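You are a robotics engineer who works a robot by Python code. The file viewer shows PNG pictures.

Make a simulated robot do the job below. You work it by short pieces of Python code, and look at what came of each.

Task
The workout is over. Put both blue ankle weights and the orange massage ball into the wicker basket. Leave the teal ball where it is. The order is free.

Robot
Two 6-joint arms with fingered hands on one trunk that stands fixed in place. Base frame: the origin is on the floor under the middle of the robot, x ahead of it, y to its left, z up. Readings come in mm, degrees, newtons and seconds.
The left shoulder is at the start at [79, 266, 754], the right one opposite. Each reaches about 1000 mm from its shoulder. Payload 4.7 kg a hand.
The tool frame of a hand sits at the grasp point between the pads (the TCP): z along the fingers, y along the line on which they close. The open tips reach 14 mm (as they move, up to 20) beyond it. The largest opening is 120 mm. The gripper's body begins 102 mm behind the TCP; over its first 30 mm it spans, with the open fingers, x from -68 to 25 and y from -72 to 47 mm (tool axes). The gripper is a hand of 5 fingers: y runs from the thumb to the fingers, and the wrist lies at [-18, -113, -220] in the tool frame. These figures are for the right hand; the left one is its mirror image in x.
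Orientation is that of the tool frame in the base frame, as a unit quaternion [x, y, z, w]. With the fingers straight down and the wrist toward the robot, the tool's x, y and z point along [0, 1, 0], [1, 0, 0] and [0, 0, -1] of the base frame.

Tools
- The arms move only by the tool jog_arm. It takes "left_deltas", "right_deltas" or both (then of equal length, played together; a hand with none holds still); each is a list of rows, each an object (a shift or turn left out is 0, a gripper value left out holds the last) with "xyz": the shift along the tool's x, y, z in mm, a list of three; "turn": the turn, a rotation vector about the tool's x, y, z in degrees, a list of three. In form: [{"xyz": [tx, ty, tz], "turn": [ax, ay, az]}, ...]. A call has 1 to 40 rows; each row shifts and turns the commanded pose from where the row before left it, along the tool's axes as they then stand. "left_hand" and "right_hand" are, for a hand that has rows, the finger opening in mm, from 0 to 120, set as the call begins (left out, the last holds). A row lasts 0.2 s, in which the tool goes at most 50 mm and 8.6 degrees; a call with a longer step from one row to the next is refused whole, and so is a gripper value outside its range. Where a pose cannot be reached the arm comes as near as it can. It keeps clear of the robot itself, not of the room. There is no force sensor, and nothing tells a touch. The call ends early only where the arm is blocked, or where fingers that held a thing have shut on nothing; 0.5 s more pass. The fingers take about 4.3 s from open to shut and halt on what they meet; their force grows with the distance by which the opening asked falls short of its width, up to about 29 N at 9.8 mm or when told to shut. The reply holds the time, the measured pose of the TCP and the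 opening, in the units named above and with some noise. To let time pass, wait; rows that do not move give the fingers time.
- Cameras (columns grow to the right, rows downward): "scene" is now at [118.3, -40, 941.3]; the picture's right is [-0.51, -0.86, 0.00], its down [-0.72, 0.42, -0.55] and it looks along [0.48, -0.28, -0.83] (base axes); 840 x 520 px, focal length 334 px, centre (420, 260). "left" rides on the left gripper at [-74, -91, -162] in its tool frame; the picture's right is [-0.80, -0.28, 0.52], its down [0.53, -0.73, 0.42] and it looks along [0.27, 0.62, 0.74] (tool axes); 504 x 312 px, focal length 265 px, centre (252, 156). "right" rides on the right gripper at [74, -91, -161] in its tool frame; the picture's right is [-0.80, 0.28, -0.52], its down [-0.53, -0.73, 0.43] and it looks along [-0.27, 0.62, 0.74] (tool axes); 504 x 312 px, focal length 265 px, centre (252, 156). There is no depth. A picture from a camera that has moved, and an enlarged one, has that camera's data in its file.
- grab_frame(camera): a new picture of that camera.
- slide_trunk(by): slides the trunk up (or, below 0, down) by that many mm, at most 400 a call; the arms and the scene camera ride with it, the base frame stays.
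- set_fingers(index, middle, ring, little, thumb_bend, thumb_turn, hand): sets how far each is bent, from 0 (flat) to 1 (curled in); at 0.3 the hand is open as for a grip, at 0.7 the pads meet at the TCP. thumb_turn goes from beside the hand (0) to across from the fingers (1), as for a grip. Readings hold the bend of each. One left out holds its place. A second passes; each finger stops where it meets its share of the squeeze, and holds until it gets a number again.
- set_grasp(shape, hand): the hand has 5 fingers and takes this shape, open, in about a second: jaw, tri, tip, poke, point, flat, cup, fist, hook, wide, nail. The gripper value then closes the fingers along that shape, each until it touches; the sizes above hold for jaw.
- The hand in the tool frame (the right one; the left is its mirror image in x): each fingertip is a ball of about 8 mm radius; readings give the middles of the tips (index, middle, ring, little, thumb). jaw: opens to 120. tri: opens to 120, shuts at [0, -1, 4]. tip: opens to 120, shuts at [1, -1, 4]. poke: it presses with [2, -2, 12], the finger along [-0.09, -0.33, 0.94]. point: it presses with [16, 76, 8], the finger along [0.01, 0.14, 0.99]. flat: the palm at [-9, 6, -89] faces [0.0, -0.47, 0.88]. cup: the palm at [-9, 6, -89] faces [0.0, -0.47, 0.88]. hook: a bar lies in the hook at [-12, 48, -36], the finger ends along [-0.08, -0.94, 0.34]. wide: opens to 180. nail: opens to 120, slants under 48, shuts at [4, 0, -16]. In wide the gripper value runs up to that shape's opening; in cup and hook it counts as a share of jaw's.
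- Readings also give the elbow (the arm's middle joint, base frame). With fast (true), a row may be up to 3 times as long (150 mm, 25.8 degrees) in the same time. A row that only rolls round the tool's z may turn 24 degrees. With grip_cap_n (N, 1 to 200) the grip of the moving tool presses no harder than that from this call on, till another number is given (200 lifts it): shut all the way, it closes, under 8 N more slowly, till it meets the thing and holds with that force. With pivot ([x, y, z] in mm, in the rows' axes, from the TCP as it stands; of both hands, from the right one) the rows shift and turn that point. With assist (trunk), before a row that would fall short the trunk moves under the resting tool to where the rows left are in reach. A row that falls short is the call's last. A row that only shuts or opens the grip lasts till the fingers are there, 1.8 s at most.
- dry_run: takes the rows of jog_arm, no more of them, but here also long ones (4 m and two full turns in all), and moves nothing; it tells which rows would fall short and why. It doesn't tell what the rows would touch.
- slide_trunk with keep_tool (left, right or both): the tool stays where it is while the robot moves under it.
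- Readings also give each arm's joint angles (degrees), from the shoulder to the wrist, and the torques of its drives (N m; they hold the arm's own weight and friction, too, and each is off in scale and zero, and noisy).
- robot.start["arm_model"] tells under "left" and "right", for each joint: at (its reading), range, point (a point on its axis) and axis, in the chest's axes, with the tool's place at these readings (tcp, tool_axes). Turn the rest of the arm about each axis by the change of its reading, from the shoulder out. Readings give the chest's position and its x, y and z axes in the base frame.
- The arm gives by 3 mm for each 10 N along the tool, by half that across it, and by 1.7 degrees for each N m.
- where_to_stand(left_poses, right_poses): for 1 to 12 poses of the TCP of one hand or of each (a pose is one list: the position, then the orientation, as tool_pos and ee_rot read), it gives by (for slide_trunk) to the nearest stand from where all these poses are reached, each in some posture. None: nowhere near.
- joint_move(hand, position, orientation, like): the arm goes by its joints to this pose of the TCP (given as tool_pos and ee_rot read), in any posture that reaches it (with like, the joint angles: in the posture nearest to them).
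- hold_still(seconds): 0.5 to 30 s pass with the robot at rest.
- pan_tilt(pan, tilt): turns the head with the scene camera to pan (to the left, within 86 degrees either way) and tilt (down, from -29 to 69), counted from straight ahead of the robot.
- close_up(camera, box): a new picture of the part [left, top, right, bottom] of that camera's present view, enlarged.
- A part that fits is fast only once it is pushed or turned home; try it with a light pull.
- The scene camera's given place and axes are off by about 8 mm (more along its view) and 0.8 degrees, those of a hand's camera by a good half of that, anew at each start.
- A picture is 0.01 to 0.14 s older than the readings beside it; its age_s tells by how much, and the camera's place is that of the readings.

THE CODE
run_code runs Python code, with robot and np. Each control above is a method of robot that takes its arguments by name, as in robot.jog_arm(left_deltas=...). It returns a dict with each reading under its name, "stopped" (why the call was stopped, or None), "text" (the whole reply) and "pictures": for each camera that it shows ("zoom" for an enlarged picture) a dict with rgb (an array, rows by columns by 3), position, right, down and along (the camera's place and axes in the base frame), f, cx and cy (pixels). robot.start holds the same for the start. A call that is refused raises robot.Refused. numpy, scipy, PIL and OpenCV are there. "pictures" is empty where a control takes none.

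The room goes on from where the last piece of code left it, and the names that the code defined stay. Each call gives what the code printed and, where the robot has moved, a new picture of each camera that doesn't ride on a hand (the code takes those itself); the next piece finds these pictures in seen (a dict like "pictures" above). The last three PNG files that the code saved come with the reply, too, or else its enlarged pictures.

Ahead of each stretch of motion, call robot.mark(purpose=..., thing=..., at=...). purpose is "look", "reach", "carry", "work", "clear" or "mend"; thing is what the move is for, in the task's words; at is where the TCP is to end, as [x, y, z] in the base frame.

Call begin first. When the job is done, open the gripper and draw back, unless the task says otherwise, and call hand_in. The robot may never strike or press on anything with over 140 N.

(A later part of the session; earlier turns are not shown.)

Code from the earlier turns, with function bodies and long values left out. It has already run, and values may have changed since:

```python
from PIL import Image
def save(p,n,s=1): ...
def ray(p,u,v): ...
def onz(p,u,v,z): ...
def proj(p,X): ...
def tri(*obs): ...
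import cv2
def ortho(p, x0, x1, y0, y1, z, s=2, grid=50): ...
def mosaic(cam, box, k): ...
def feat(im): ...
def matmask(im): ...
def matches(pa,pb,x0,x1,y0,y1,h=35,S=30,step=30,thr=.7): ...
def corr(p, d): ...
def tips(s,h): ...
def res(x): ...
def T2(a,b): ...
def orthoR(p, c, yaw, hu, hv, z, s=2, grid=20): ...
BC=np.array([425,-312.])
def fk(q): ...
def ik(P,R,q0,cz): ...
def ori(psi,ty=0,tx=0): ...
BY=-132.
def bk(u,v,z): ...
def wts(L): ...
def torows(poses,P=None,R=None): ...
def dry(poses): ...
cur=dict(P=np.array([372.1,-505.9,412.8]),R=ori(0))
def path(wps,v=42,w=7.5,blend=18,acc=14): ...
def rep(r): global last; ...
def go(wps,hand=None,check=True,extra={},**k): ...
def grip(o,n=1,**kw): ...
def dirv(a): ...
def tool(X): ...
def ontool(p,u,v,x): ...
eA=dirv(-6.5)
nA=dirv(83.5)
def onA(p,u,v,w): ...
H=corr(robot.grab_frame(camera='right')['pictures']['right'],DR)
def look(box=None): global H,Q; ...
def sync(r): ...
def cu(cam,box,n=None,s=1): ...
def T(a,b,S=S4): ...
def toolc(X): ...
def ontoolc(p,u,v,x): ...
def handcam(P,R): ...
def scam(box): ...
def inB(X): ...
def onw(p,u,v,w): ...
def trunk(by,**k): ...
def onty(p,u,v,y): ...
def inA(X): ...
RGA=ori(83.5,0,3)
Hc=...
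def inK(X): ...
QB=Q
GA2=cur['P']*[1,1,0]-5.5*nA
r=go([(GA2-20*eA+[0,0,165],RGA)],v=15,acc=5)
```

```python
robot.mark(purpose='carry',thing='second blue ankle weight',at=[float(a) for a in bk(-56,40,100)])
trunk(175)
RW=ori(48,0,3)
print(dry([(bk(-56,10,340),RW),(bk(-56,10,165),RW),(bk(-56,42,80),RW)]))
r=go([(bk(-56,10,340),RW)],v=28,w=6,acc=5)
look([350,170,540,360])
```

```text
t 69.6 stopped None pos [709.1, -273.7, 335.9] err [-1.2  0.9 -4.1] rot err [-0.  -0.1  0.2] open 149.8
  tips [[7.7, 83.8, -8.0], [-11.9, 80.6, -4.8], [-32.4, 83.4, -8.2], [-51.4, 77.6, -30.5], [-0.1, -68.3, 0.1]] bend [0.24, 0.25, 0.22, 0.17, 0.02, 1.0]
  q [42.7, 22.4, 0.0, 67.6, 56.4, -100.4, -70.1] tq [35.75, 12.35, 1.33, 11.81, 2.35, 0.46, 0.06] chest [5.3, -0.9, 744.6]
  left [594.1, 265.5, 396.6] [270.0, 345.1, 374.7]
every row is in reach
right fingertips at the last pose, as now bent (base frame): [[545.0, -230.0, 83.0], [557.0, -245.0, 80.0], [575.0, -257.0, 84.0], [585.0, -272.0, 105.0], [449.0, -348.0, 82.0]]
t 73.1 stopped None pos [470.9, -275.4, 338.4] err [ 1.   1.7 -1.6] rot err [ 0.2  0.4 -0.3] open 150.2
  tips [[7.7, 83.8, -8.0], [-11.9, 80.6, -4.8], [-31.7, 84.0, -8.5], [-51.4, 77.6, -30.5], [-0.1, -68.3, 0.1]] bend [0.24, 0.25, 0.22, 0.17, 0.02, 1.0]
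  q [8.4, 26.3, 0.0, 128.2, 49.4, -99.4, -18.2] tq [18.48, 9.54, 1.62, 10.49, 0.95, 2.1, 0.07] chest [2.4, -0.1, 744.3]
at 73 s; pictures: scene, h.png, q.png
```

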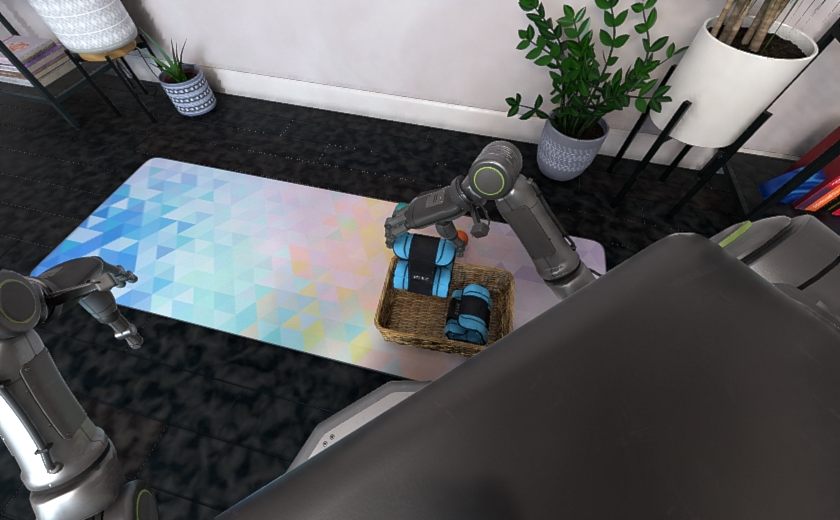

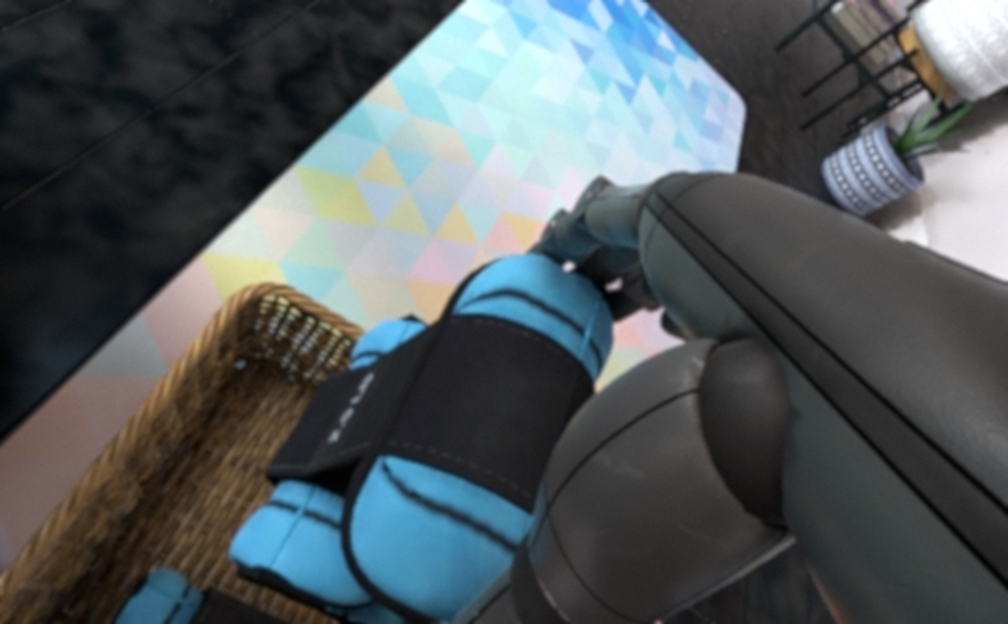

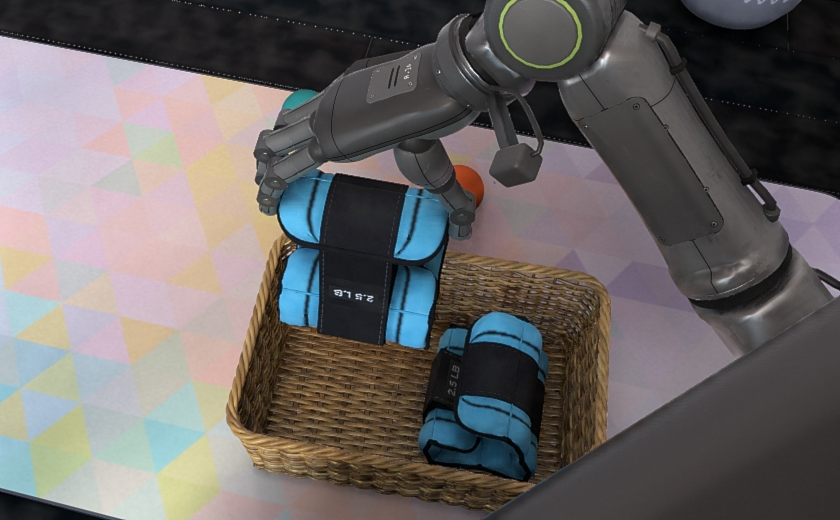

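```python
for n,a,b in [('tip R',(427,346),(240,573)),('strap R',(385,344),(267,474)),('strap L',(318,333),(326,372)),('seam R',(434,304),(252,573)),('root R',(393,259),(385,452))]:
    X,e=tri((Q,*a),(H,b[0]/2,b[1]/2));print(n,inK(X),tool(X),e)
QB2=cu('scene',[430,275,520,350],'a.png',1)
print('B near seam',inK(tri((QB,408,373),(Q,433,442),(Hc,104,278))[0]),inK(onz(Q,433,442,70)),'bulge',inK(onz(Q,419,440,50)),inK(onz(Q,438,345,50)),'strap',inK(onz(Q,423,415,60)), inK(onz(Q,435,405,90)))
print('ball',inK(onz(Q,463,188,38)),onz(Q,463,188,38))
Image.fromarray(np.hstack([orthoR(p,BC,BY,200,140,60) for p in (Q,H)])).save('o.png')
```

```text
tip R [  4.7 -24.  196.2] [ 33.  -54.4 145.7] [2.1, 2.1]
strap R [-34.1 -39.  215. ] [ 47.9 -16.6 124.9] [0.3, 0.3]
strap L [-94.2 -40.4 215.1] [ 49.1  43.4 121.3] [1.0, 1.0]
seam R [  5.8 -30.  283. ] [ 39.5 -60.4  59.1] [3.5, 3.5]
root R [-36.4 -16.3 320.8] [ 25.9 -20.3  18.9] [0.6, 0.6]
B near seam [ 20.7 -65.8  79. ] [ 24.4 -62.9  70. ] bulge [ 10.5 -55.5  50. ] [14.5 56.2 50. ] strap [ 10.4 -32.   60. ] [ 20.3 -32.   90. ]
ball [ 14.8 283.5  38. ] [ 625.8 -512.7   38. ]
at 73 s; pictures: a.png, o.png
```

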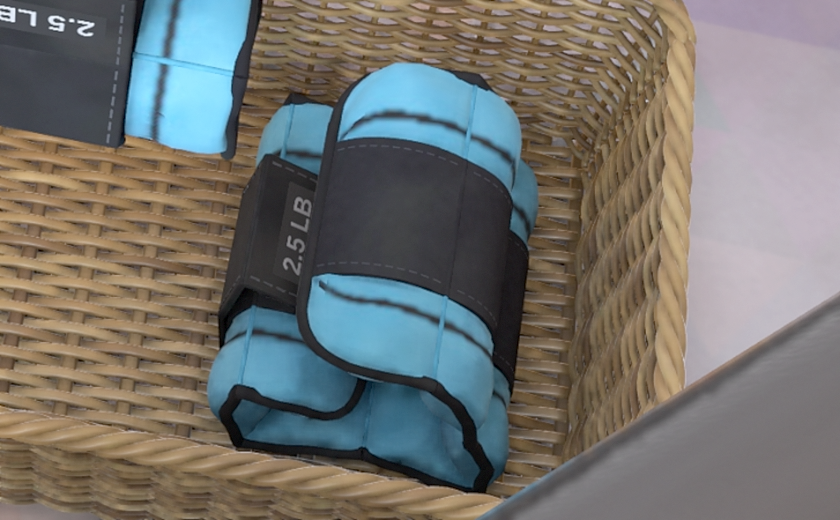

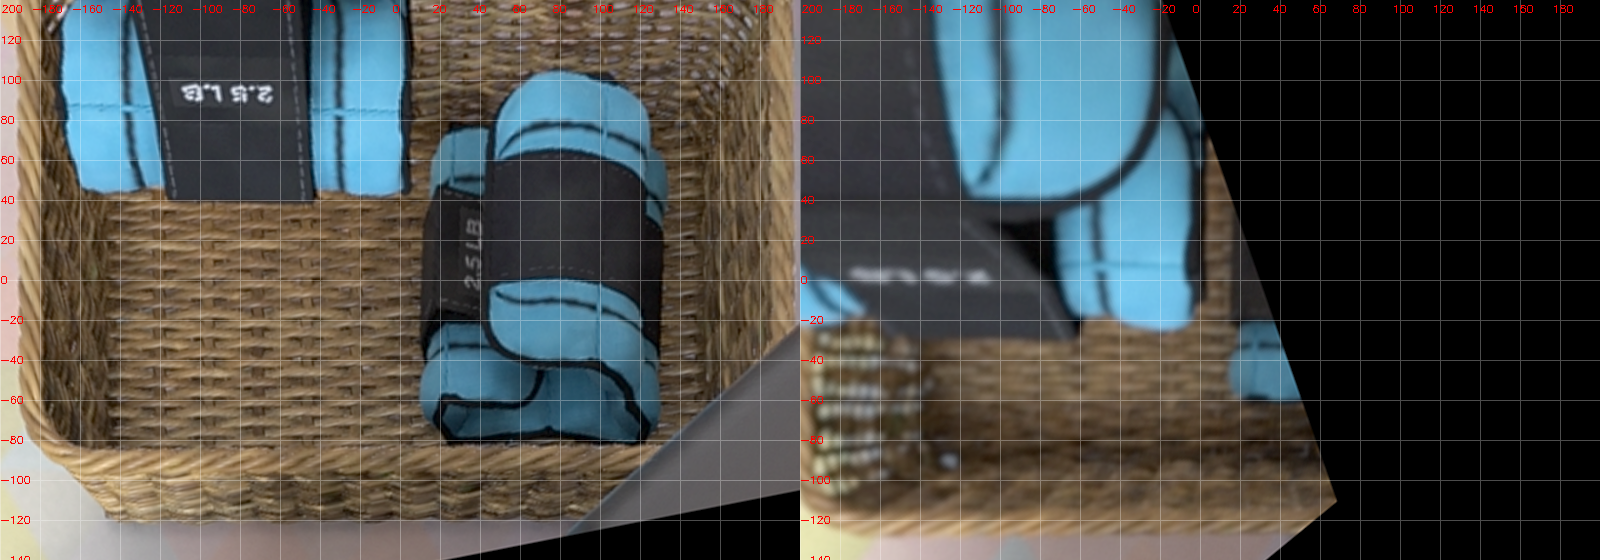

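```python
r=go([(bk(-60,25,260),RW),(bk(-60,26,168),RW),(bk(-60,38,130),RW),(bk(-60,40,101),RW)],v=22,acc=5,blend=12)
look([365,240,525,365])
```

```text
t 76.9 stopped None pos [493.9, -293.2, 101.6] err [-1.   1.   0.6] rot err [-0.1 -0.  -0.3] open 150.0
  tips [[10.0, 83.8, -7.3], [-15.0, 80.5, -4.8], [-32.0, 83.9, -9.6], [-51.4, 77.6, -30.5], [1.4, -67.6, -0.1]] bend [0.23, 0.25, 0.22, 0.17, 0.0, 1.0]
  q [1.1, 15.4, 0.0, 93.8, 40.9, -71.6, -50.2] tq [16.88, 4.63, 1.09, 12.43, 1.74, 2.44, 0.06] chest [1.0, -0.5, 745.2]
at 78 s; pictures: scene, h.png, q.png
```

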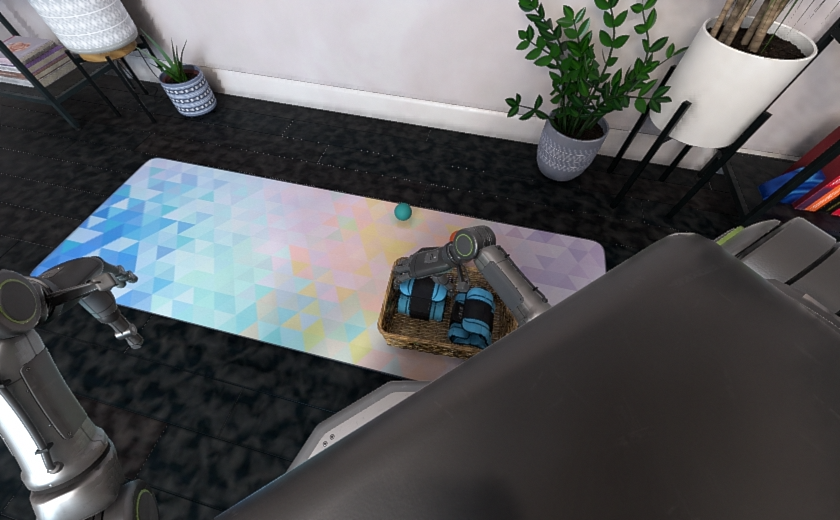

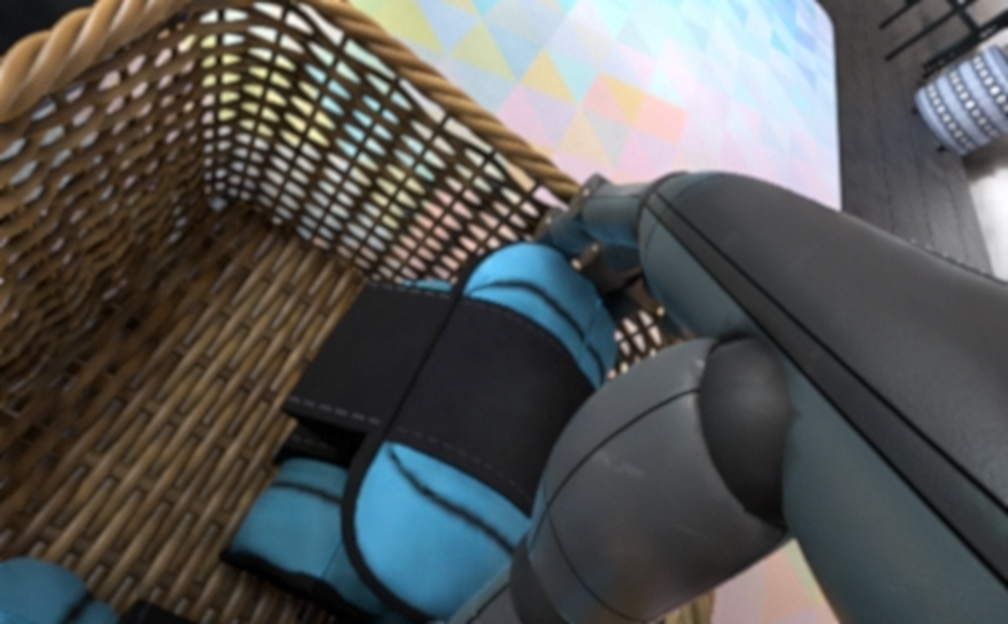

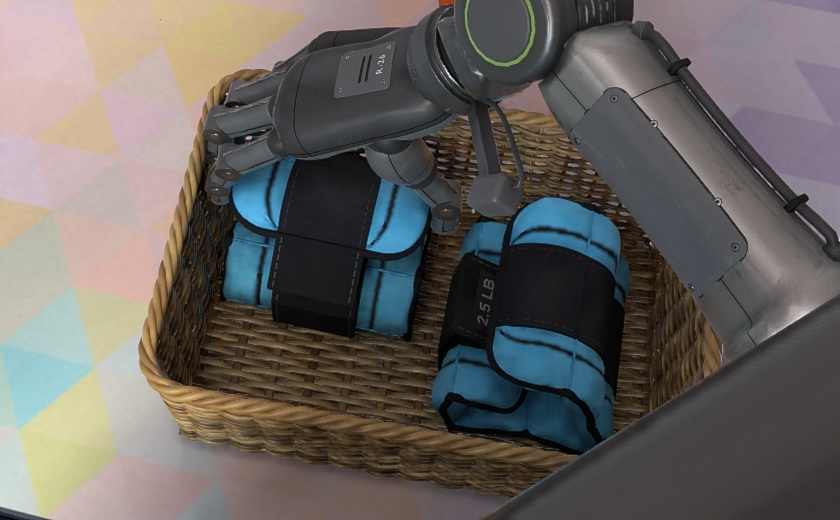

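```python
Image.fromarray(np.hstack([orthoR(p,BC,BY,220,160,138) for p in (Q,H)])).save('o.png')
for n,a,b in [('tip R',(405,336),(225,556)),('strap R',(351,336),(282,410)),('strap L',(271,320),(367,283)),('root R',(363,255),(383,440))]:
    X,e=tri((Q,*a),(H,b[0]/2,b[1]/2));print(n,inK(X),tool(X),e)
print([inK(t) for t in tips(last,'right')])
cu('scene',[380,245,470,325],'a.png',2);cu('right',[190,50,350,190],'b.png',2);
```

```text
tip R [-0.5 -8.6  5.5] [ 47.6 -54.3  99. ] [2.7, 2.7]
strap R [-44.7 -25.8  37.9] [ 64.5 -11.8  64.3] [5.9, 5.9]
strap L [-100.2  -30.    62. ] [68.4 42.4 37.5] [9.9, 9.9]
root R [-40.4   7.7  91.8] [ 31.  -19.   10.8] [0.9, 0.9]
[array([-144.1,   28.2,  104.6]), array([-140.8,   53.2,  102.3]), array([-144.5,   70.2,  106.9]), array([-139.4,   89.6,  128.1]), array([  7.4,  37.5, 105.2])]
at 81 s; pictures: o.png, a.png, b.png
```

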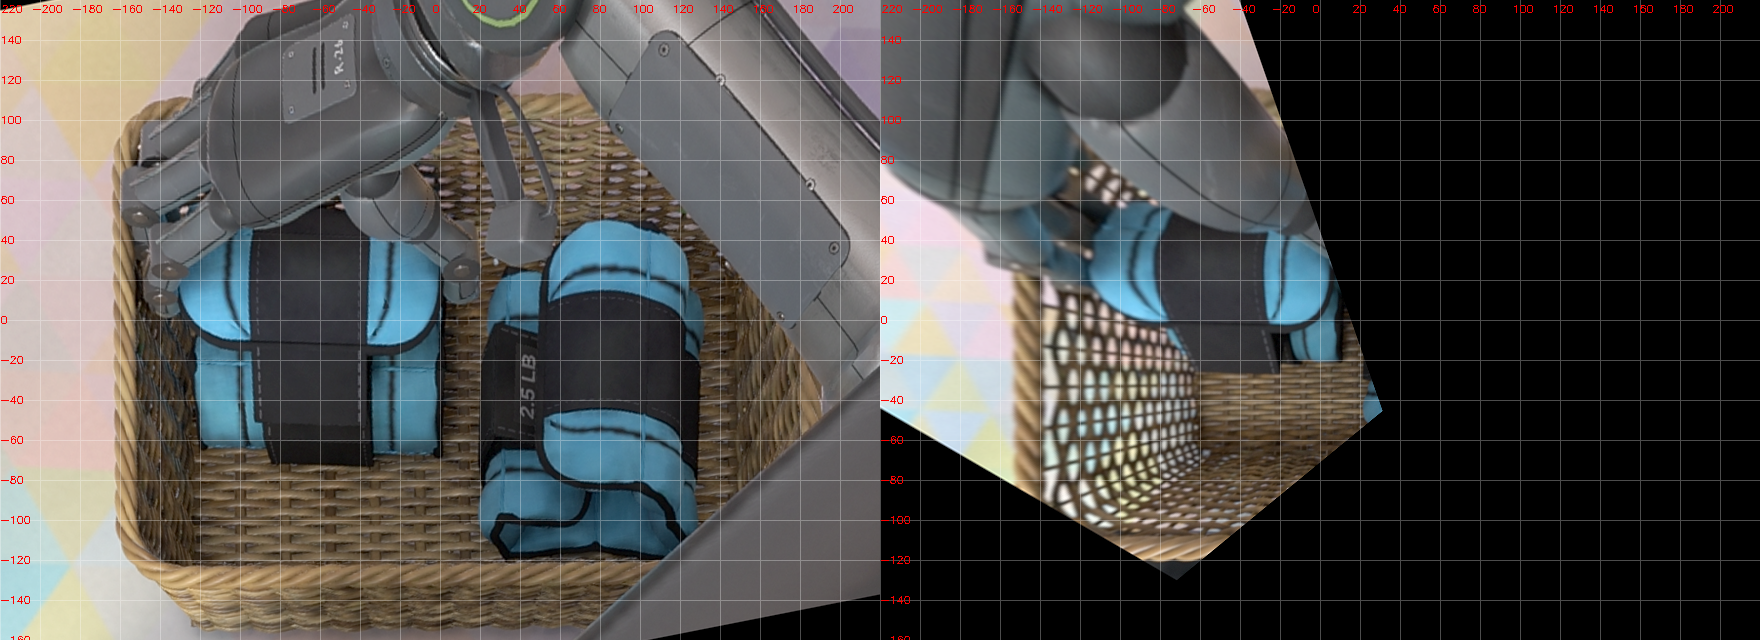

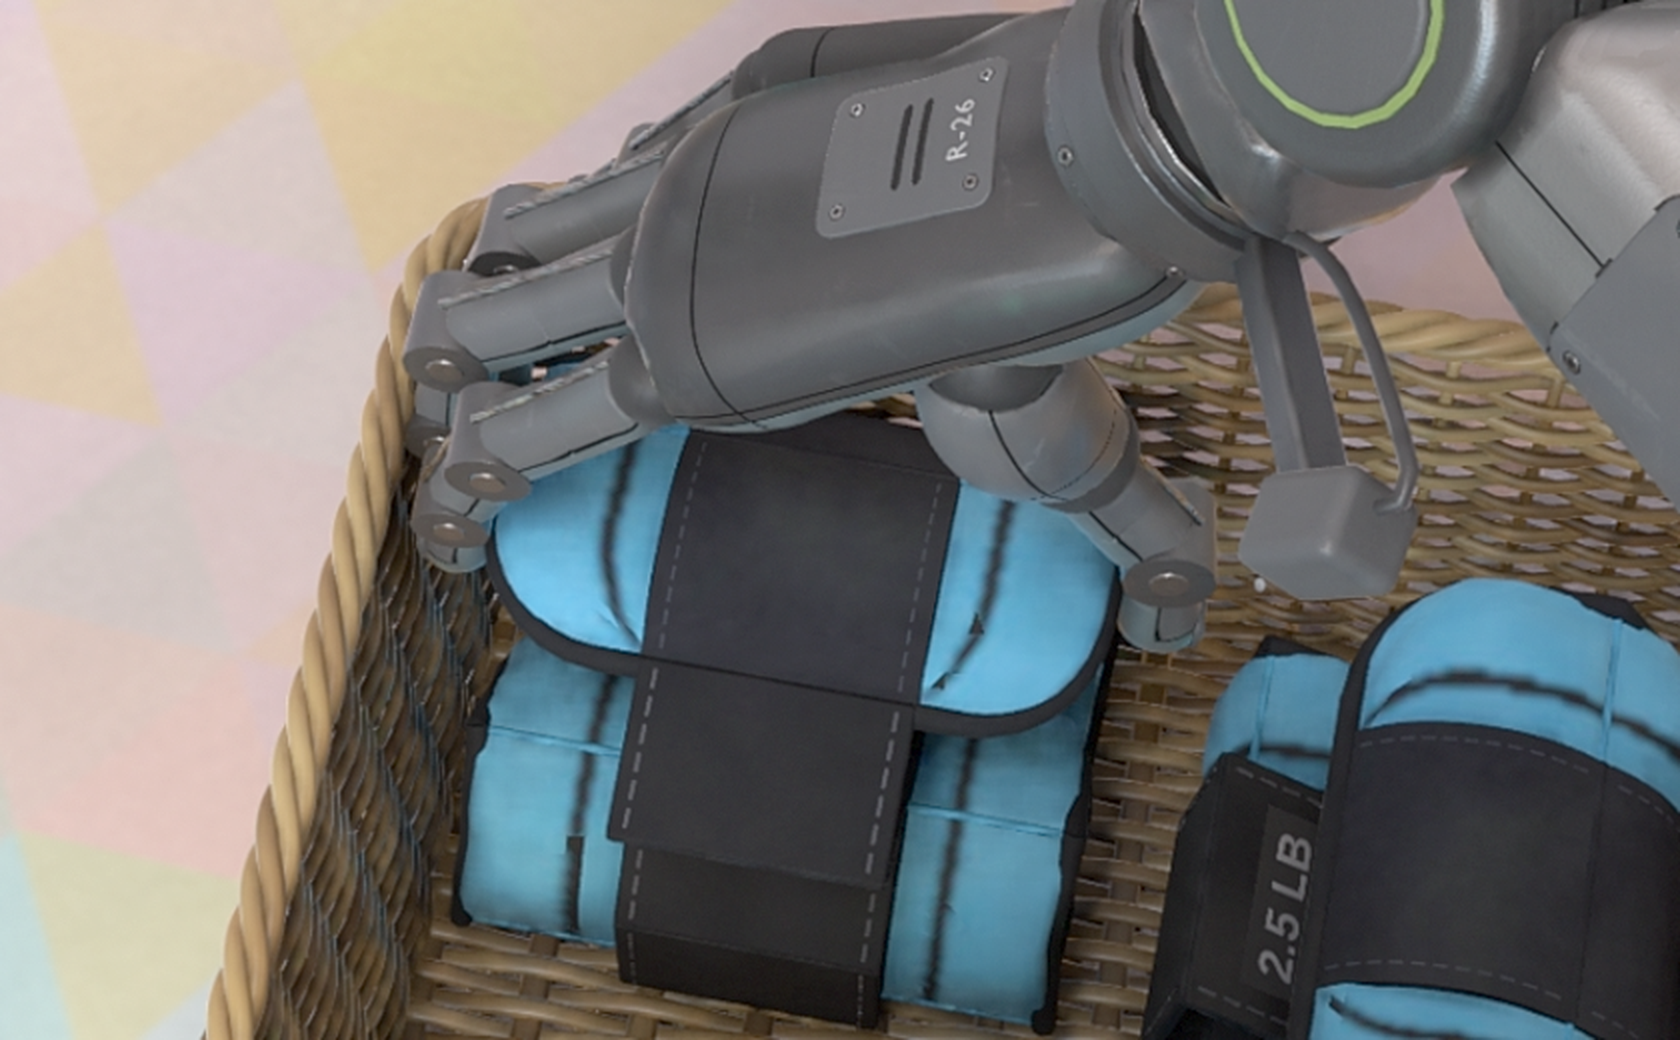

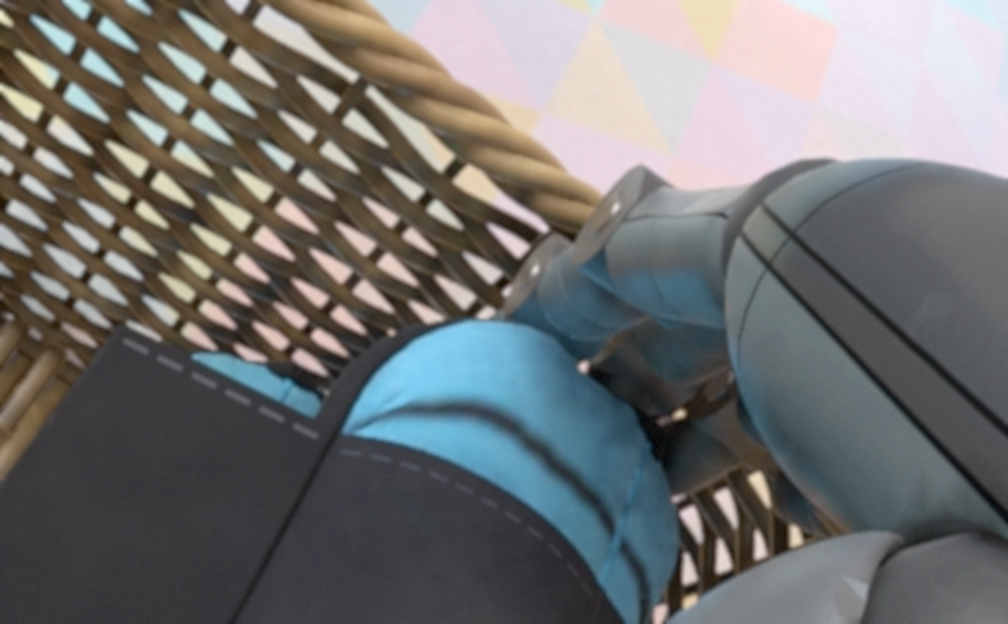

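```python
print('elbow',last['right_elbow'],inK(np.array(last['right_elbow'])))
print([inK(p+np.array(last['chest position'])) for p in fk(last['right_joint angles'])[2]])
Qa,Ha=Q,H
look([365,240,525,365])
d=np.abs(np.asarray(Q['rgb']).astype(int)-np.asarray(Qa['rgb'])).clip(0,63)*4
d2=np.abs(np.asarray(H['rgb']).astype(int)-np.asarray(Ha['rgb'])).clip(0,63)*4
Image.fromarray(np.hstack([d.astype('uint8'),cv2.resize(d2.astype('uint8'),(840,520))])).save('d.png')
cu('scene',[365,300,485,375],'a.png',2);cu('right',[0,0,250,155],'b.png',2);
```

```text
elbow [110.0, -383.1, 332.5] [ 263.6 -186.5  332.5]
[array([ 148. , -345.7,  746. ]), array([ 203.9, -294.8,  746.1]), array([ 227.4, -269.8,  622.7]), array([ 260.5, -187.7,  335.4]), array([ 193.7, -104.2,  313.2]), array([ 42. ,  56.4, 332. ]), array([ 11.2,  56.5, 286.4])]
at 81 s; pictures: d.png, a.png, b.png
```

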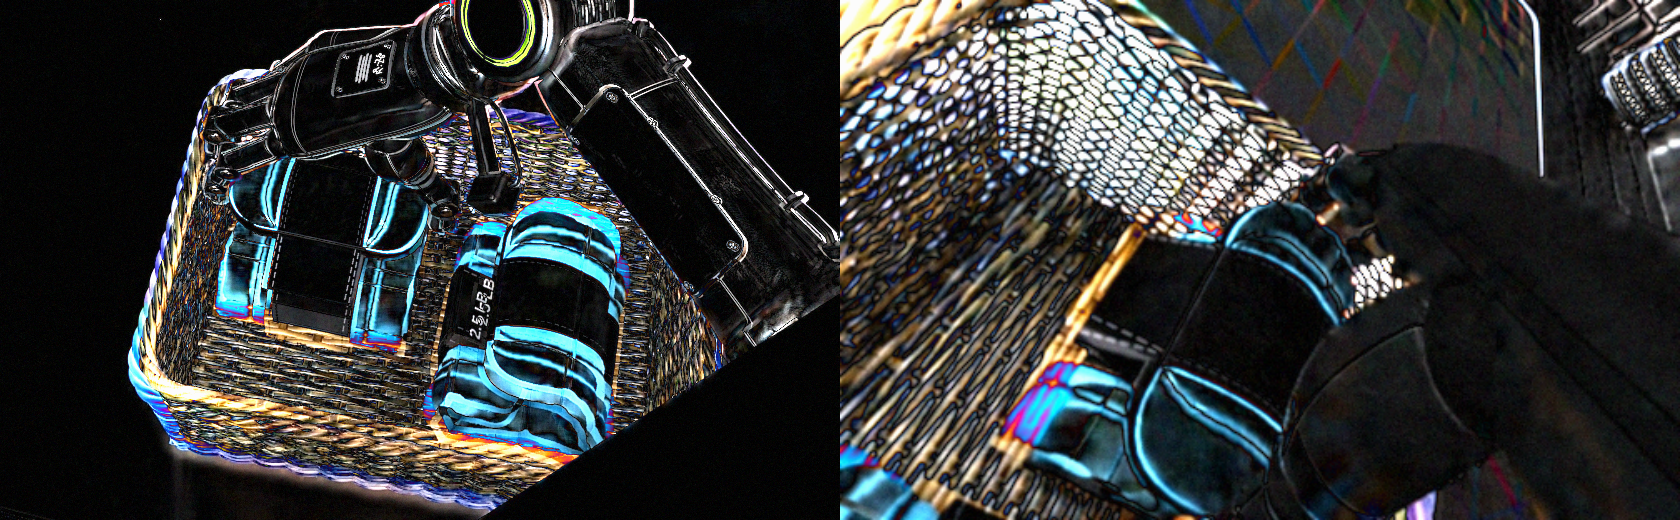

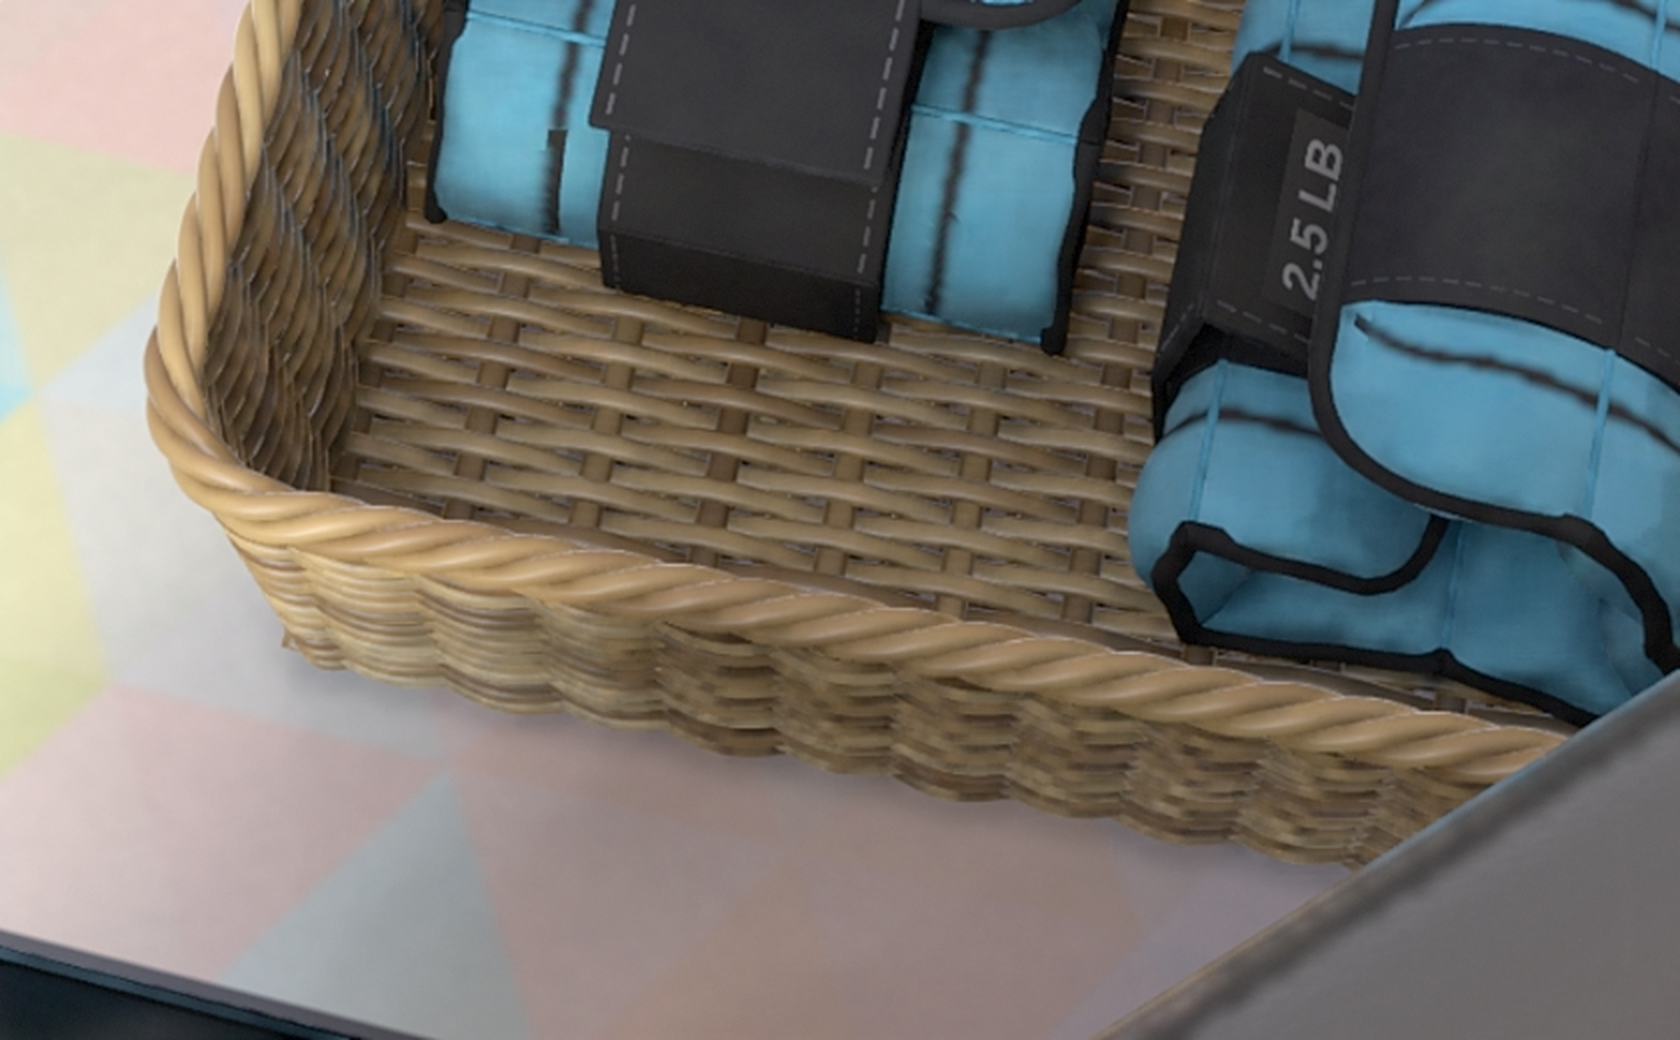

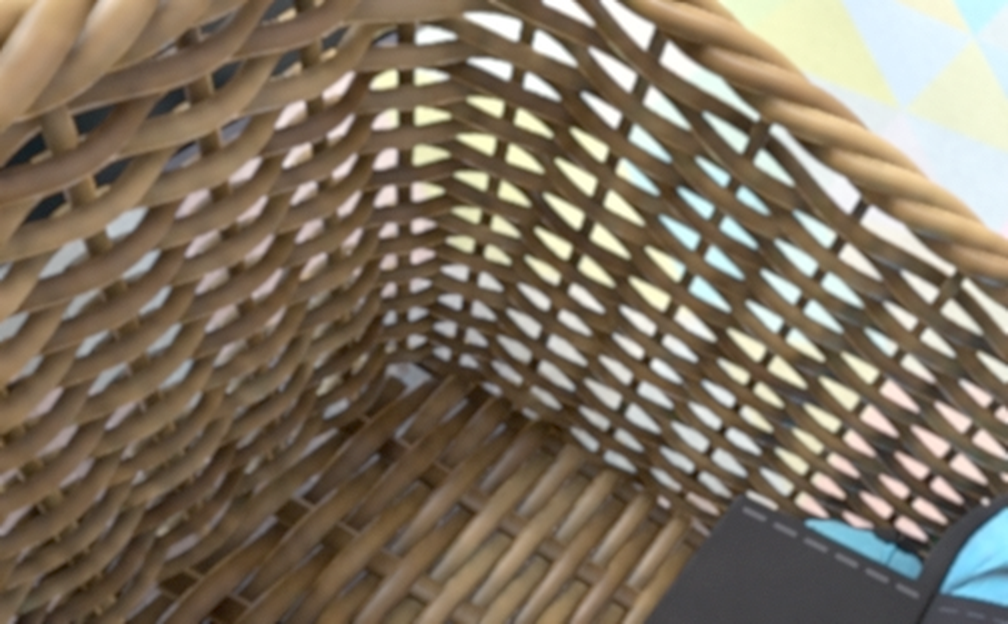

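```python
Image.fromarray(np.vstack([np.hstack([orthoR(p,BC,BY,220,160,z) for p in (Q,H)]) for z in (138,16)])).save('o.png')
cu('scene',[385,248,425,283],'a.png',1);cu('right',[270,110,350,190],'b.png',2);
```

```text
at 81 s; pictures: o.png, a.png, b.png
```

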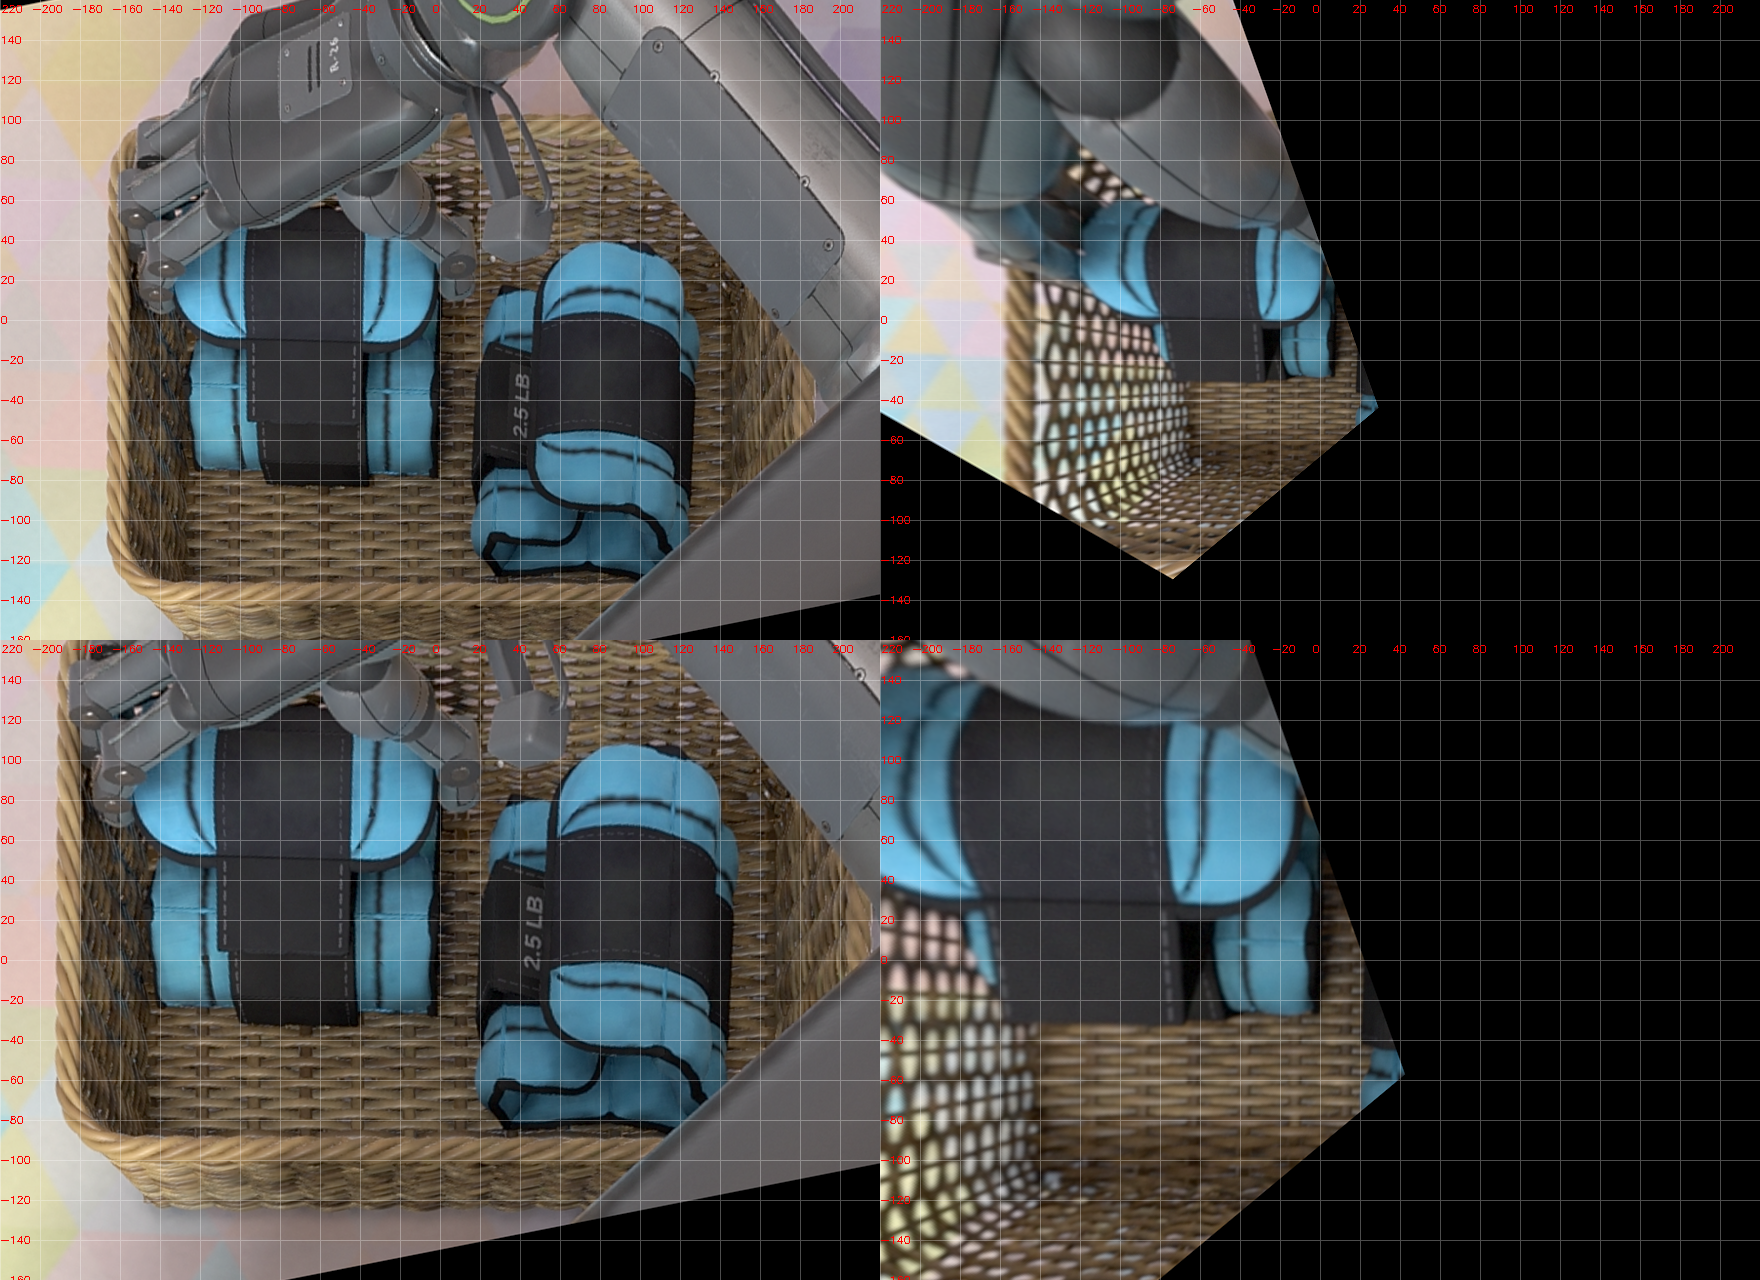

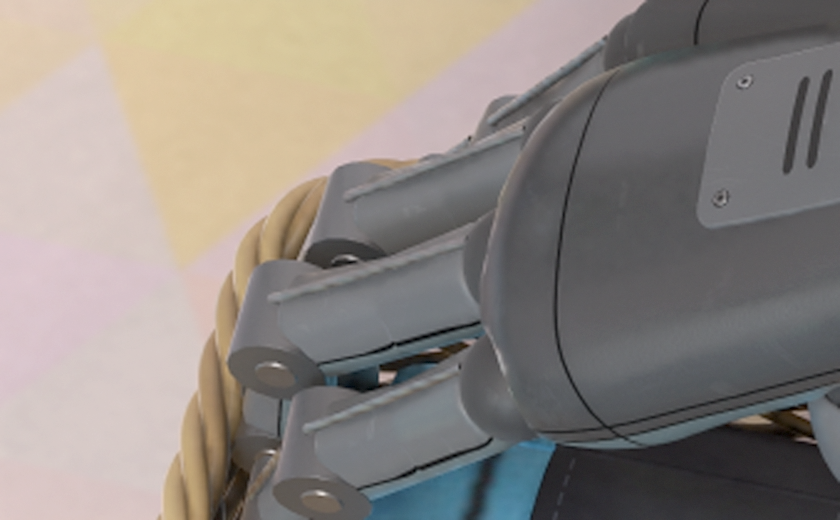

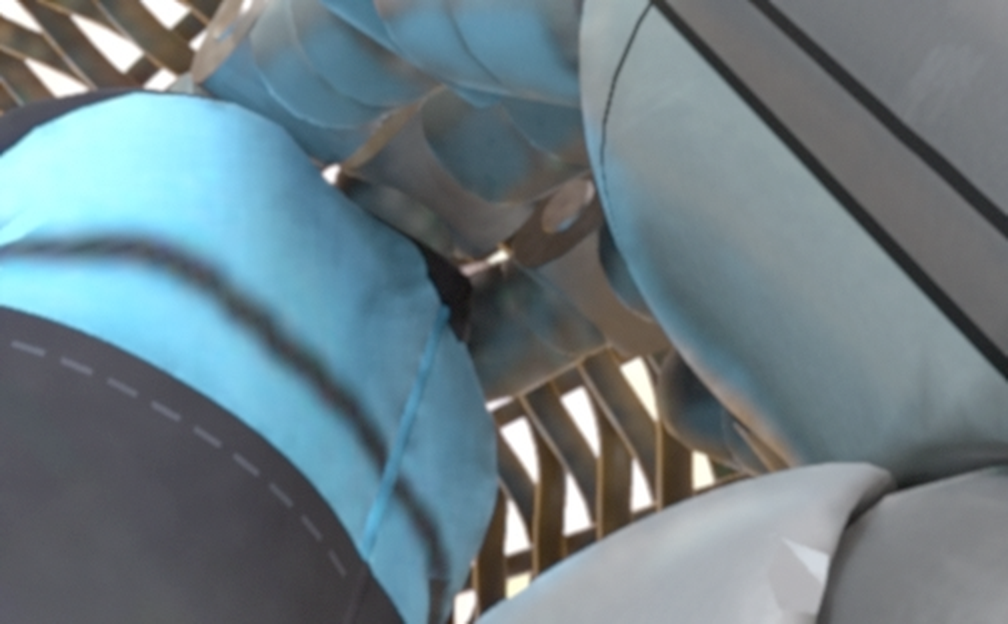

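```python
robot.mark(purpose='clear',thing='second blue ankle weight',at=[float(a) for a in bk(-56,34,190)])
r=grip(162,n=2)
r=go([(bk(-59,39,122),RW)],v=8,acc=4)
look([365,240,525,365])
Image.fromarray(np.hstack([orthoR(p,BC,BY,220,160,138) for p in (Q,H)])).save('o.png')
```

```text
t 86.4 stopped None pos [492.5, -296.0, 98.4] err [-2.4 -1.8 -2.6] rot err [-0.1 -0.2  0.1] open 157.5
  tips [[7.4, 85.7, -10.1], [-13.4, 88.5, -11.3], [-33.3, 87.7, -13.9], [-52.8, 83.8, -35.4], [2.2, -73.8, -2.2]] bend [0.22, 0.21, 0.19, 0.11, 0.03, 1.0]
  q [0.8, 15.5, 0.0, 93.4, 41.1, -70.7, -50.4] tq [19.12, 1.17, 0.72, 12.9, 2.22, 2.4, 0.1] chest [1.0, -0.6, 745.2]
t 88.1 stopped None pos [493.8, -293.5, 120.8] err [ 0.3  0.8 -1.2] rot err [-0.  -0.3  0.1] open 157.0
  tips [[7.3, 86.5, -8.9], [-12.6, 91.3, -11.6], [-33.3, 87.7, -13.9], [-52.8, 83.8, -35.4], [2.2, -73.8, -2.2]] bend [0.21, 0.19, 0.19, 0.11, 0.02, 1.0]
  q [0.9, 16.1, 0.0, 97.1, 40.8, -73.6, -47.6] tq [13.28, 5.23, 0.96, 10.05, 1.31, 0.88, -0.02] chest [1.1, -0.4, 745.2]
at 88 s; pictures: scene, h.png, q.png, o.png
```

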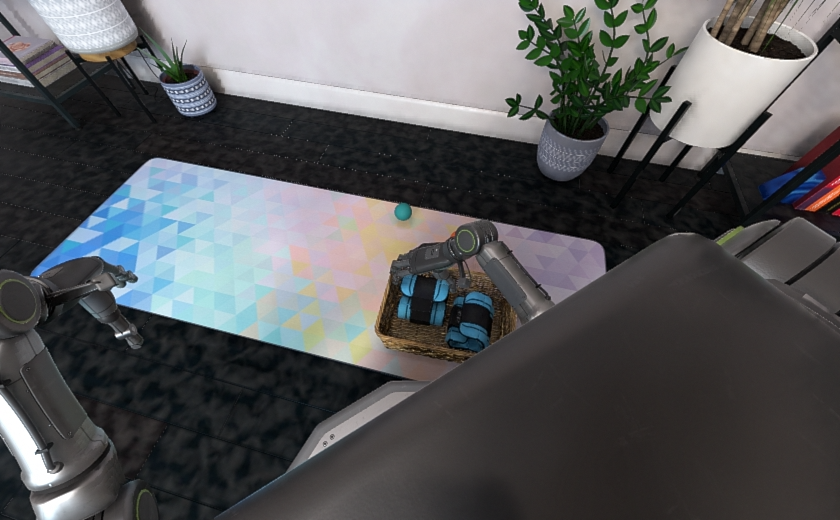

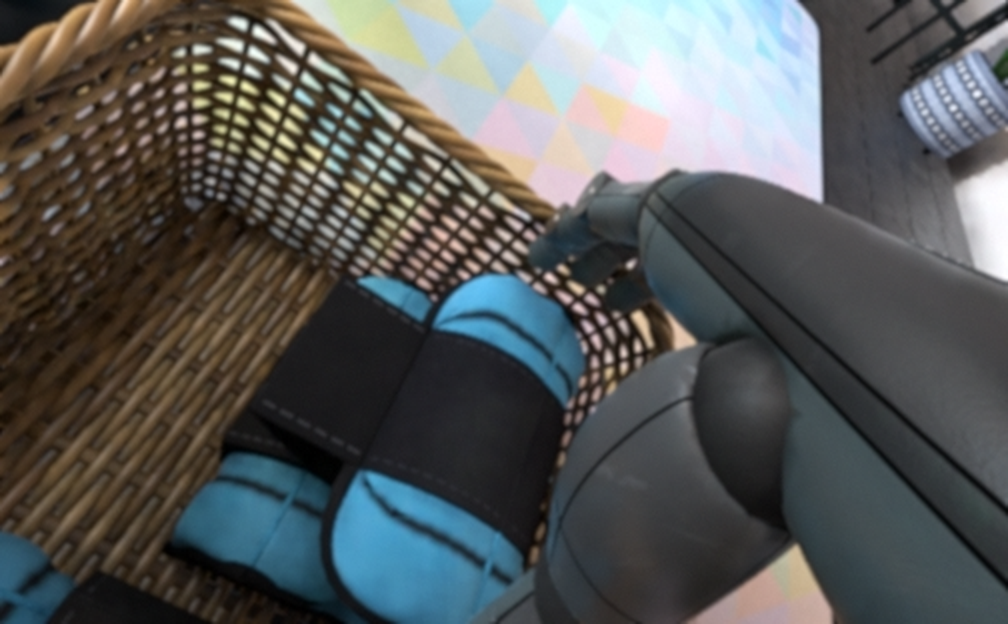

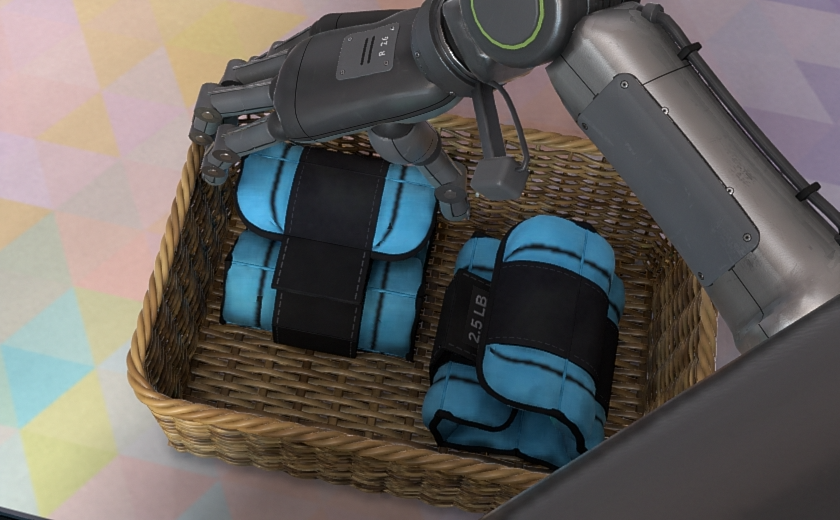

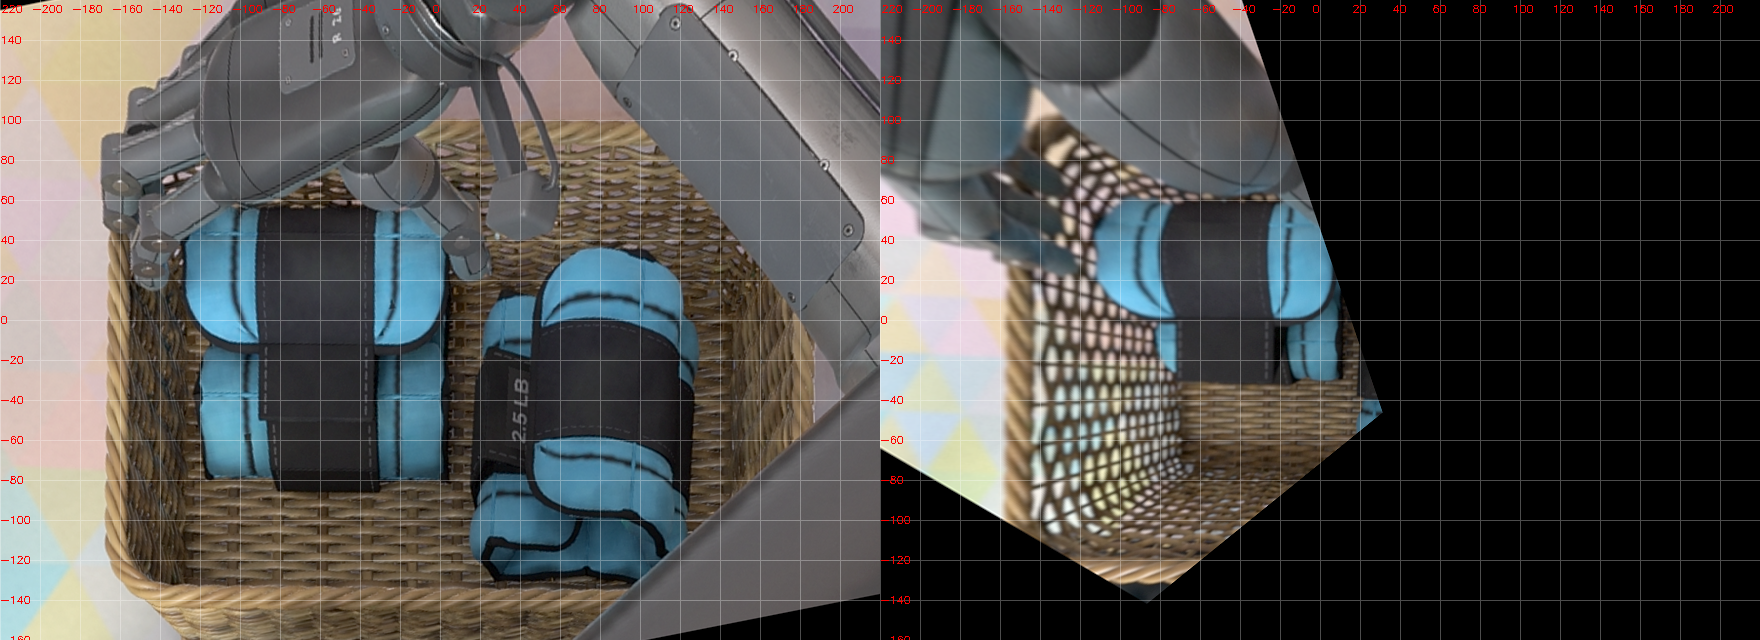

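```python
BALL=np.array([626,-507,38.5])
r=go([(bk(-57,37,180),RW)],v=24,acc=10)
robot.mark(purpose='reach',thing='orange massage ball',at=[626,-507,38])
rep(robot.set_grasp(shape='tri',hand='right'))
print(dry([(BALL+[0,0,80],0),(BALL,0)]))
r=go([(bk(-10,200,185),15),(BALL+[0,0,85],0)],hand=95,v=40,acc=14)
look([365,200,545,365])
```

```text
t 89.7 stopped None pos [492.0, -292.9, 179.4] err [ 1.4  1.5 -0.6] rot err [-0.1 -0.1  0.1] open 161.8
  tips [[7.0, 89.3, -9.6], [-14.1, 89.0, -10.4], [-33.2, 90.1, -13.8], [-52.5, 86.1, -38.4], [-0.4, -90.6, -9.6]] bend [0.2, 0.21, 0.18, 0.07, 0.0, 1.0]
  q [1.4, 18.5, 0.0, 106.4, 41.7, -80.8, -40.7] tq [12.48, 7.8, 1.13, 9.55, 0.94, 0.79, -0.04] chest [1.1, -0.5, 745.2]
t 90.6 stopped None pos [492.5, -293.1, 179.4] err [ 1.9  1.3 -0.6] rot err [-0.1 -0.1  0.1] open 115.4
  tips [[10.1, 69.3, 4.3], [-11.7, 68.8, 4.5], [-30.4, -8.2, -61.7], [-42.4, -10.5, -67.2], [0.6, -70.0, 1.4]] bend [0.29, 0.3, 0.93, 0.93, 0.28, 0.97]
  q [1.5, 18.5, 0.0, 106.3, 41.7, -80.7, -40.7] tq [11.69, 7.81, 0.74, 10.03, 0.77, 0.78, -0.12] chest [1.1, -0.5, 745.2]
every row is in reach
right fingertips at the last pose, as now bent (base frame): [[696.0, -496.0, 34.0], [696.0, -517.0, 34.0], [619.0, -536.0, 100.0], [616.0, -549.0, 105.0], [557.0, -505.0, 36.0]]
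t 93.2 stopped None pos [626.9, -505.1, 121.6] err [ 0.9  1.9 -1.9] rot err [-0.1  0.2  0.1] open 94.5
  tips [[9.8, 55.5, 4.6], [-10.9, 55.5, 4.0], [-30.3, -9.4, -66.3], [-43.2, -9.2, -73.7], [-0.9, -56.8, 2.9]] bend [0.38, 0.38, 0.95, 0.96, 0.39, 0.98]
  q [11.7, 30.4, 0.0, 73.1, 34.4, -49.5, -6.5] tq [16.97, 15.13, 1.35, 9.35, 0.08, 1.15, 0.02] chest [1.4, -1.0, 745.2]
at 93 s; pictures: scene, h.png, q.png
```

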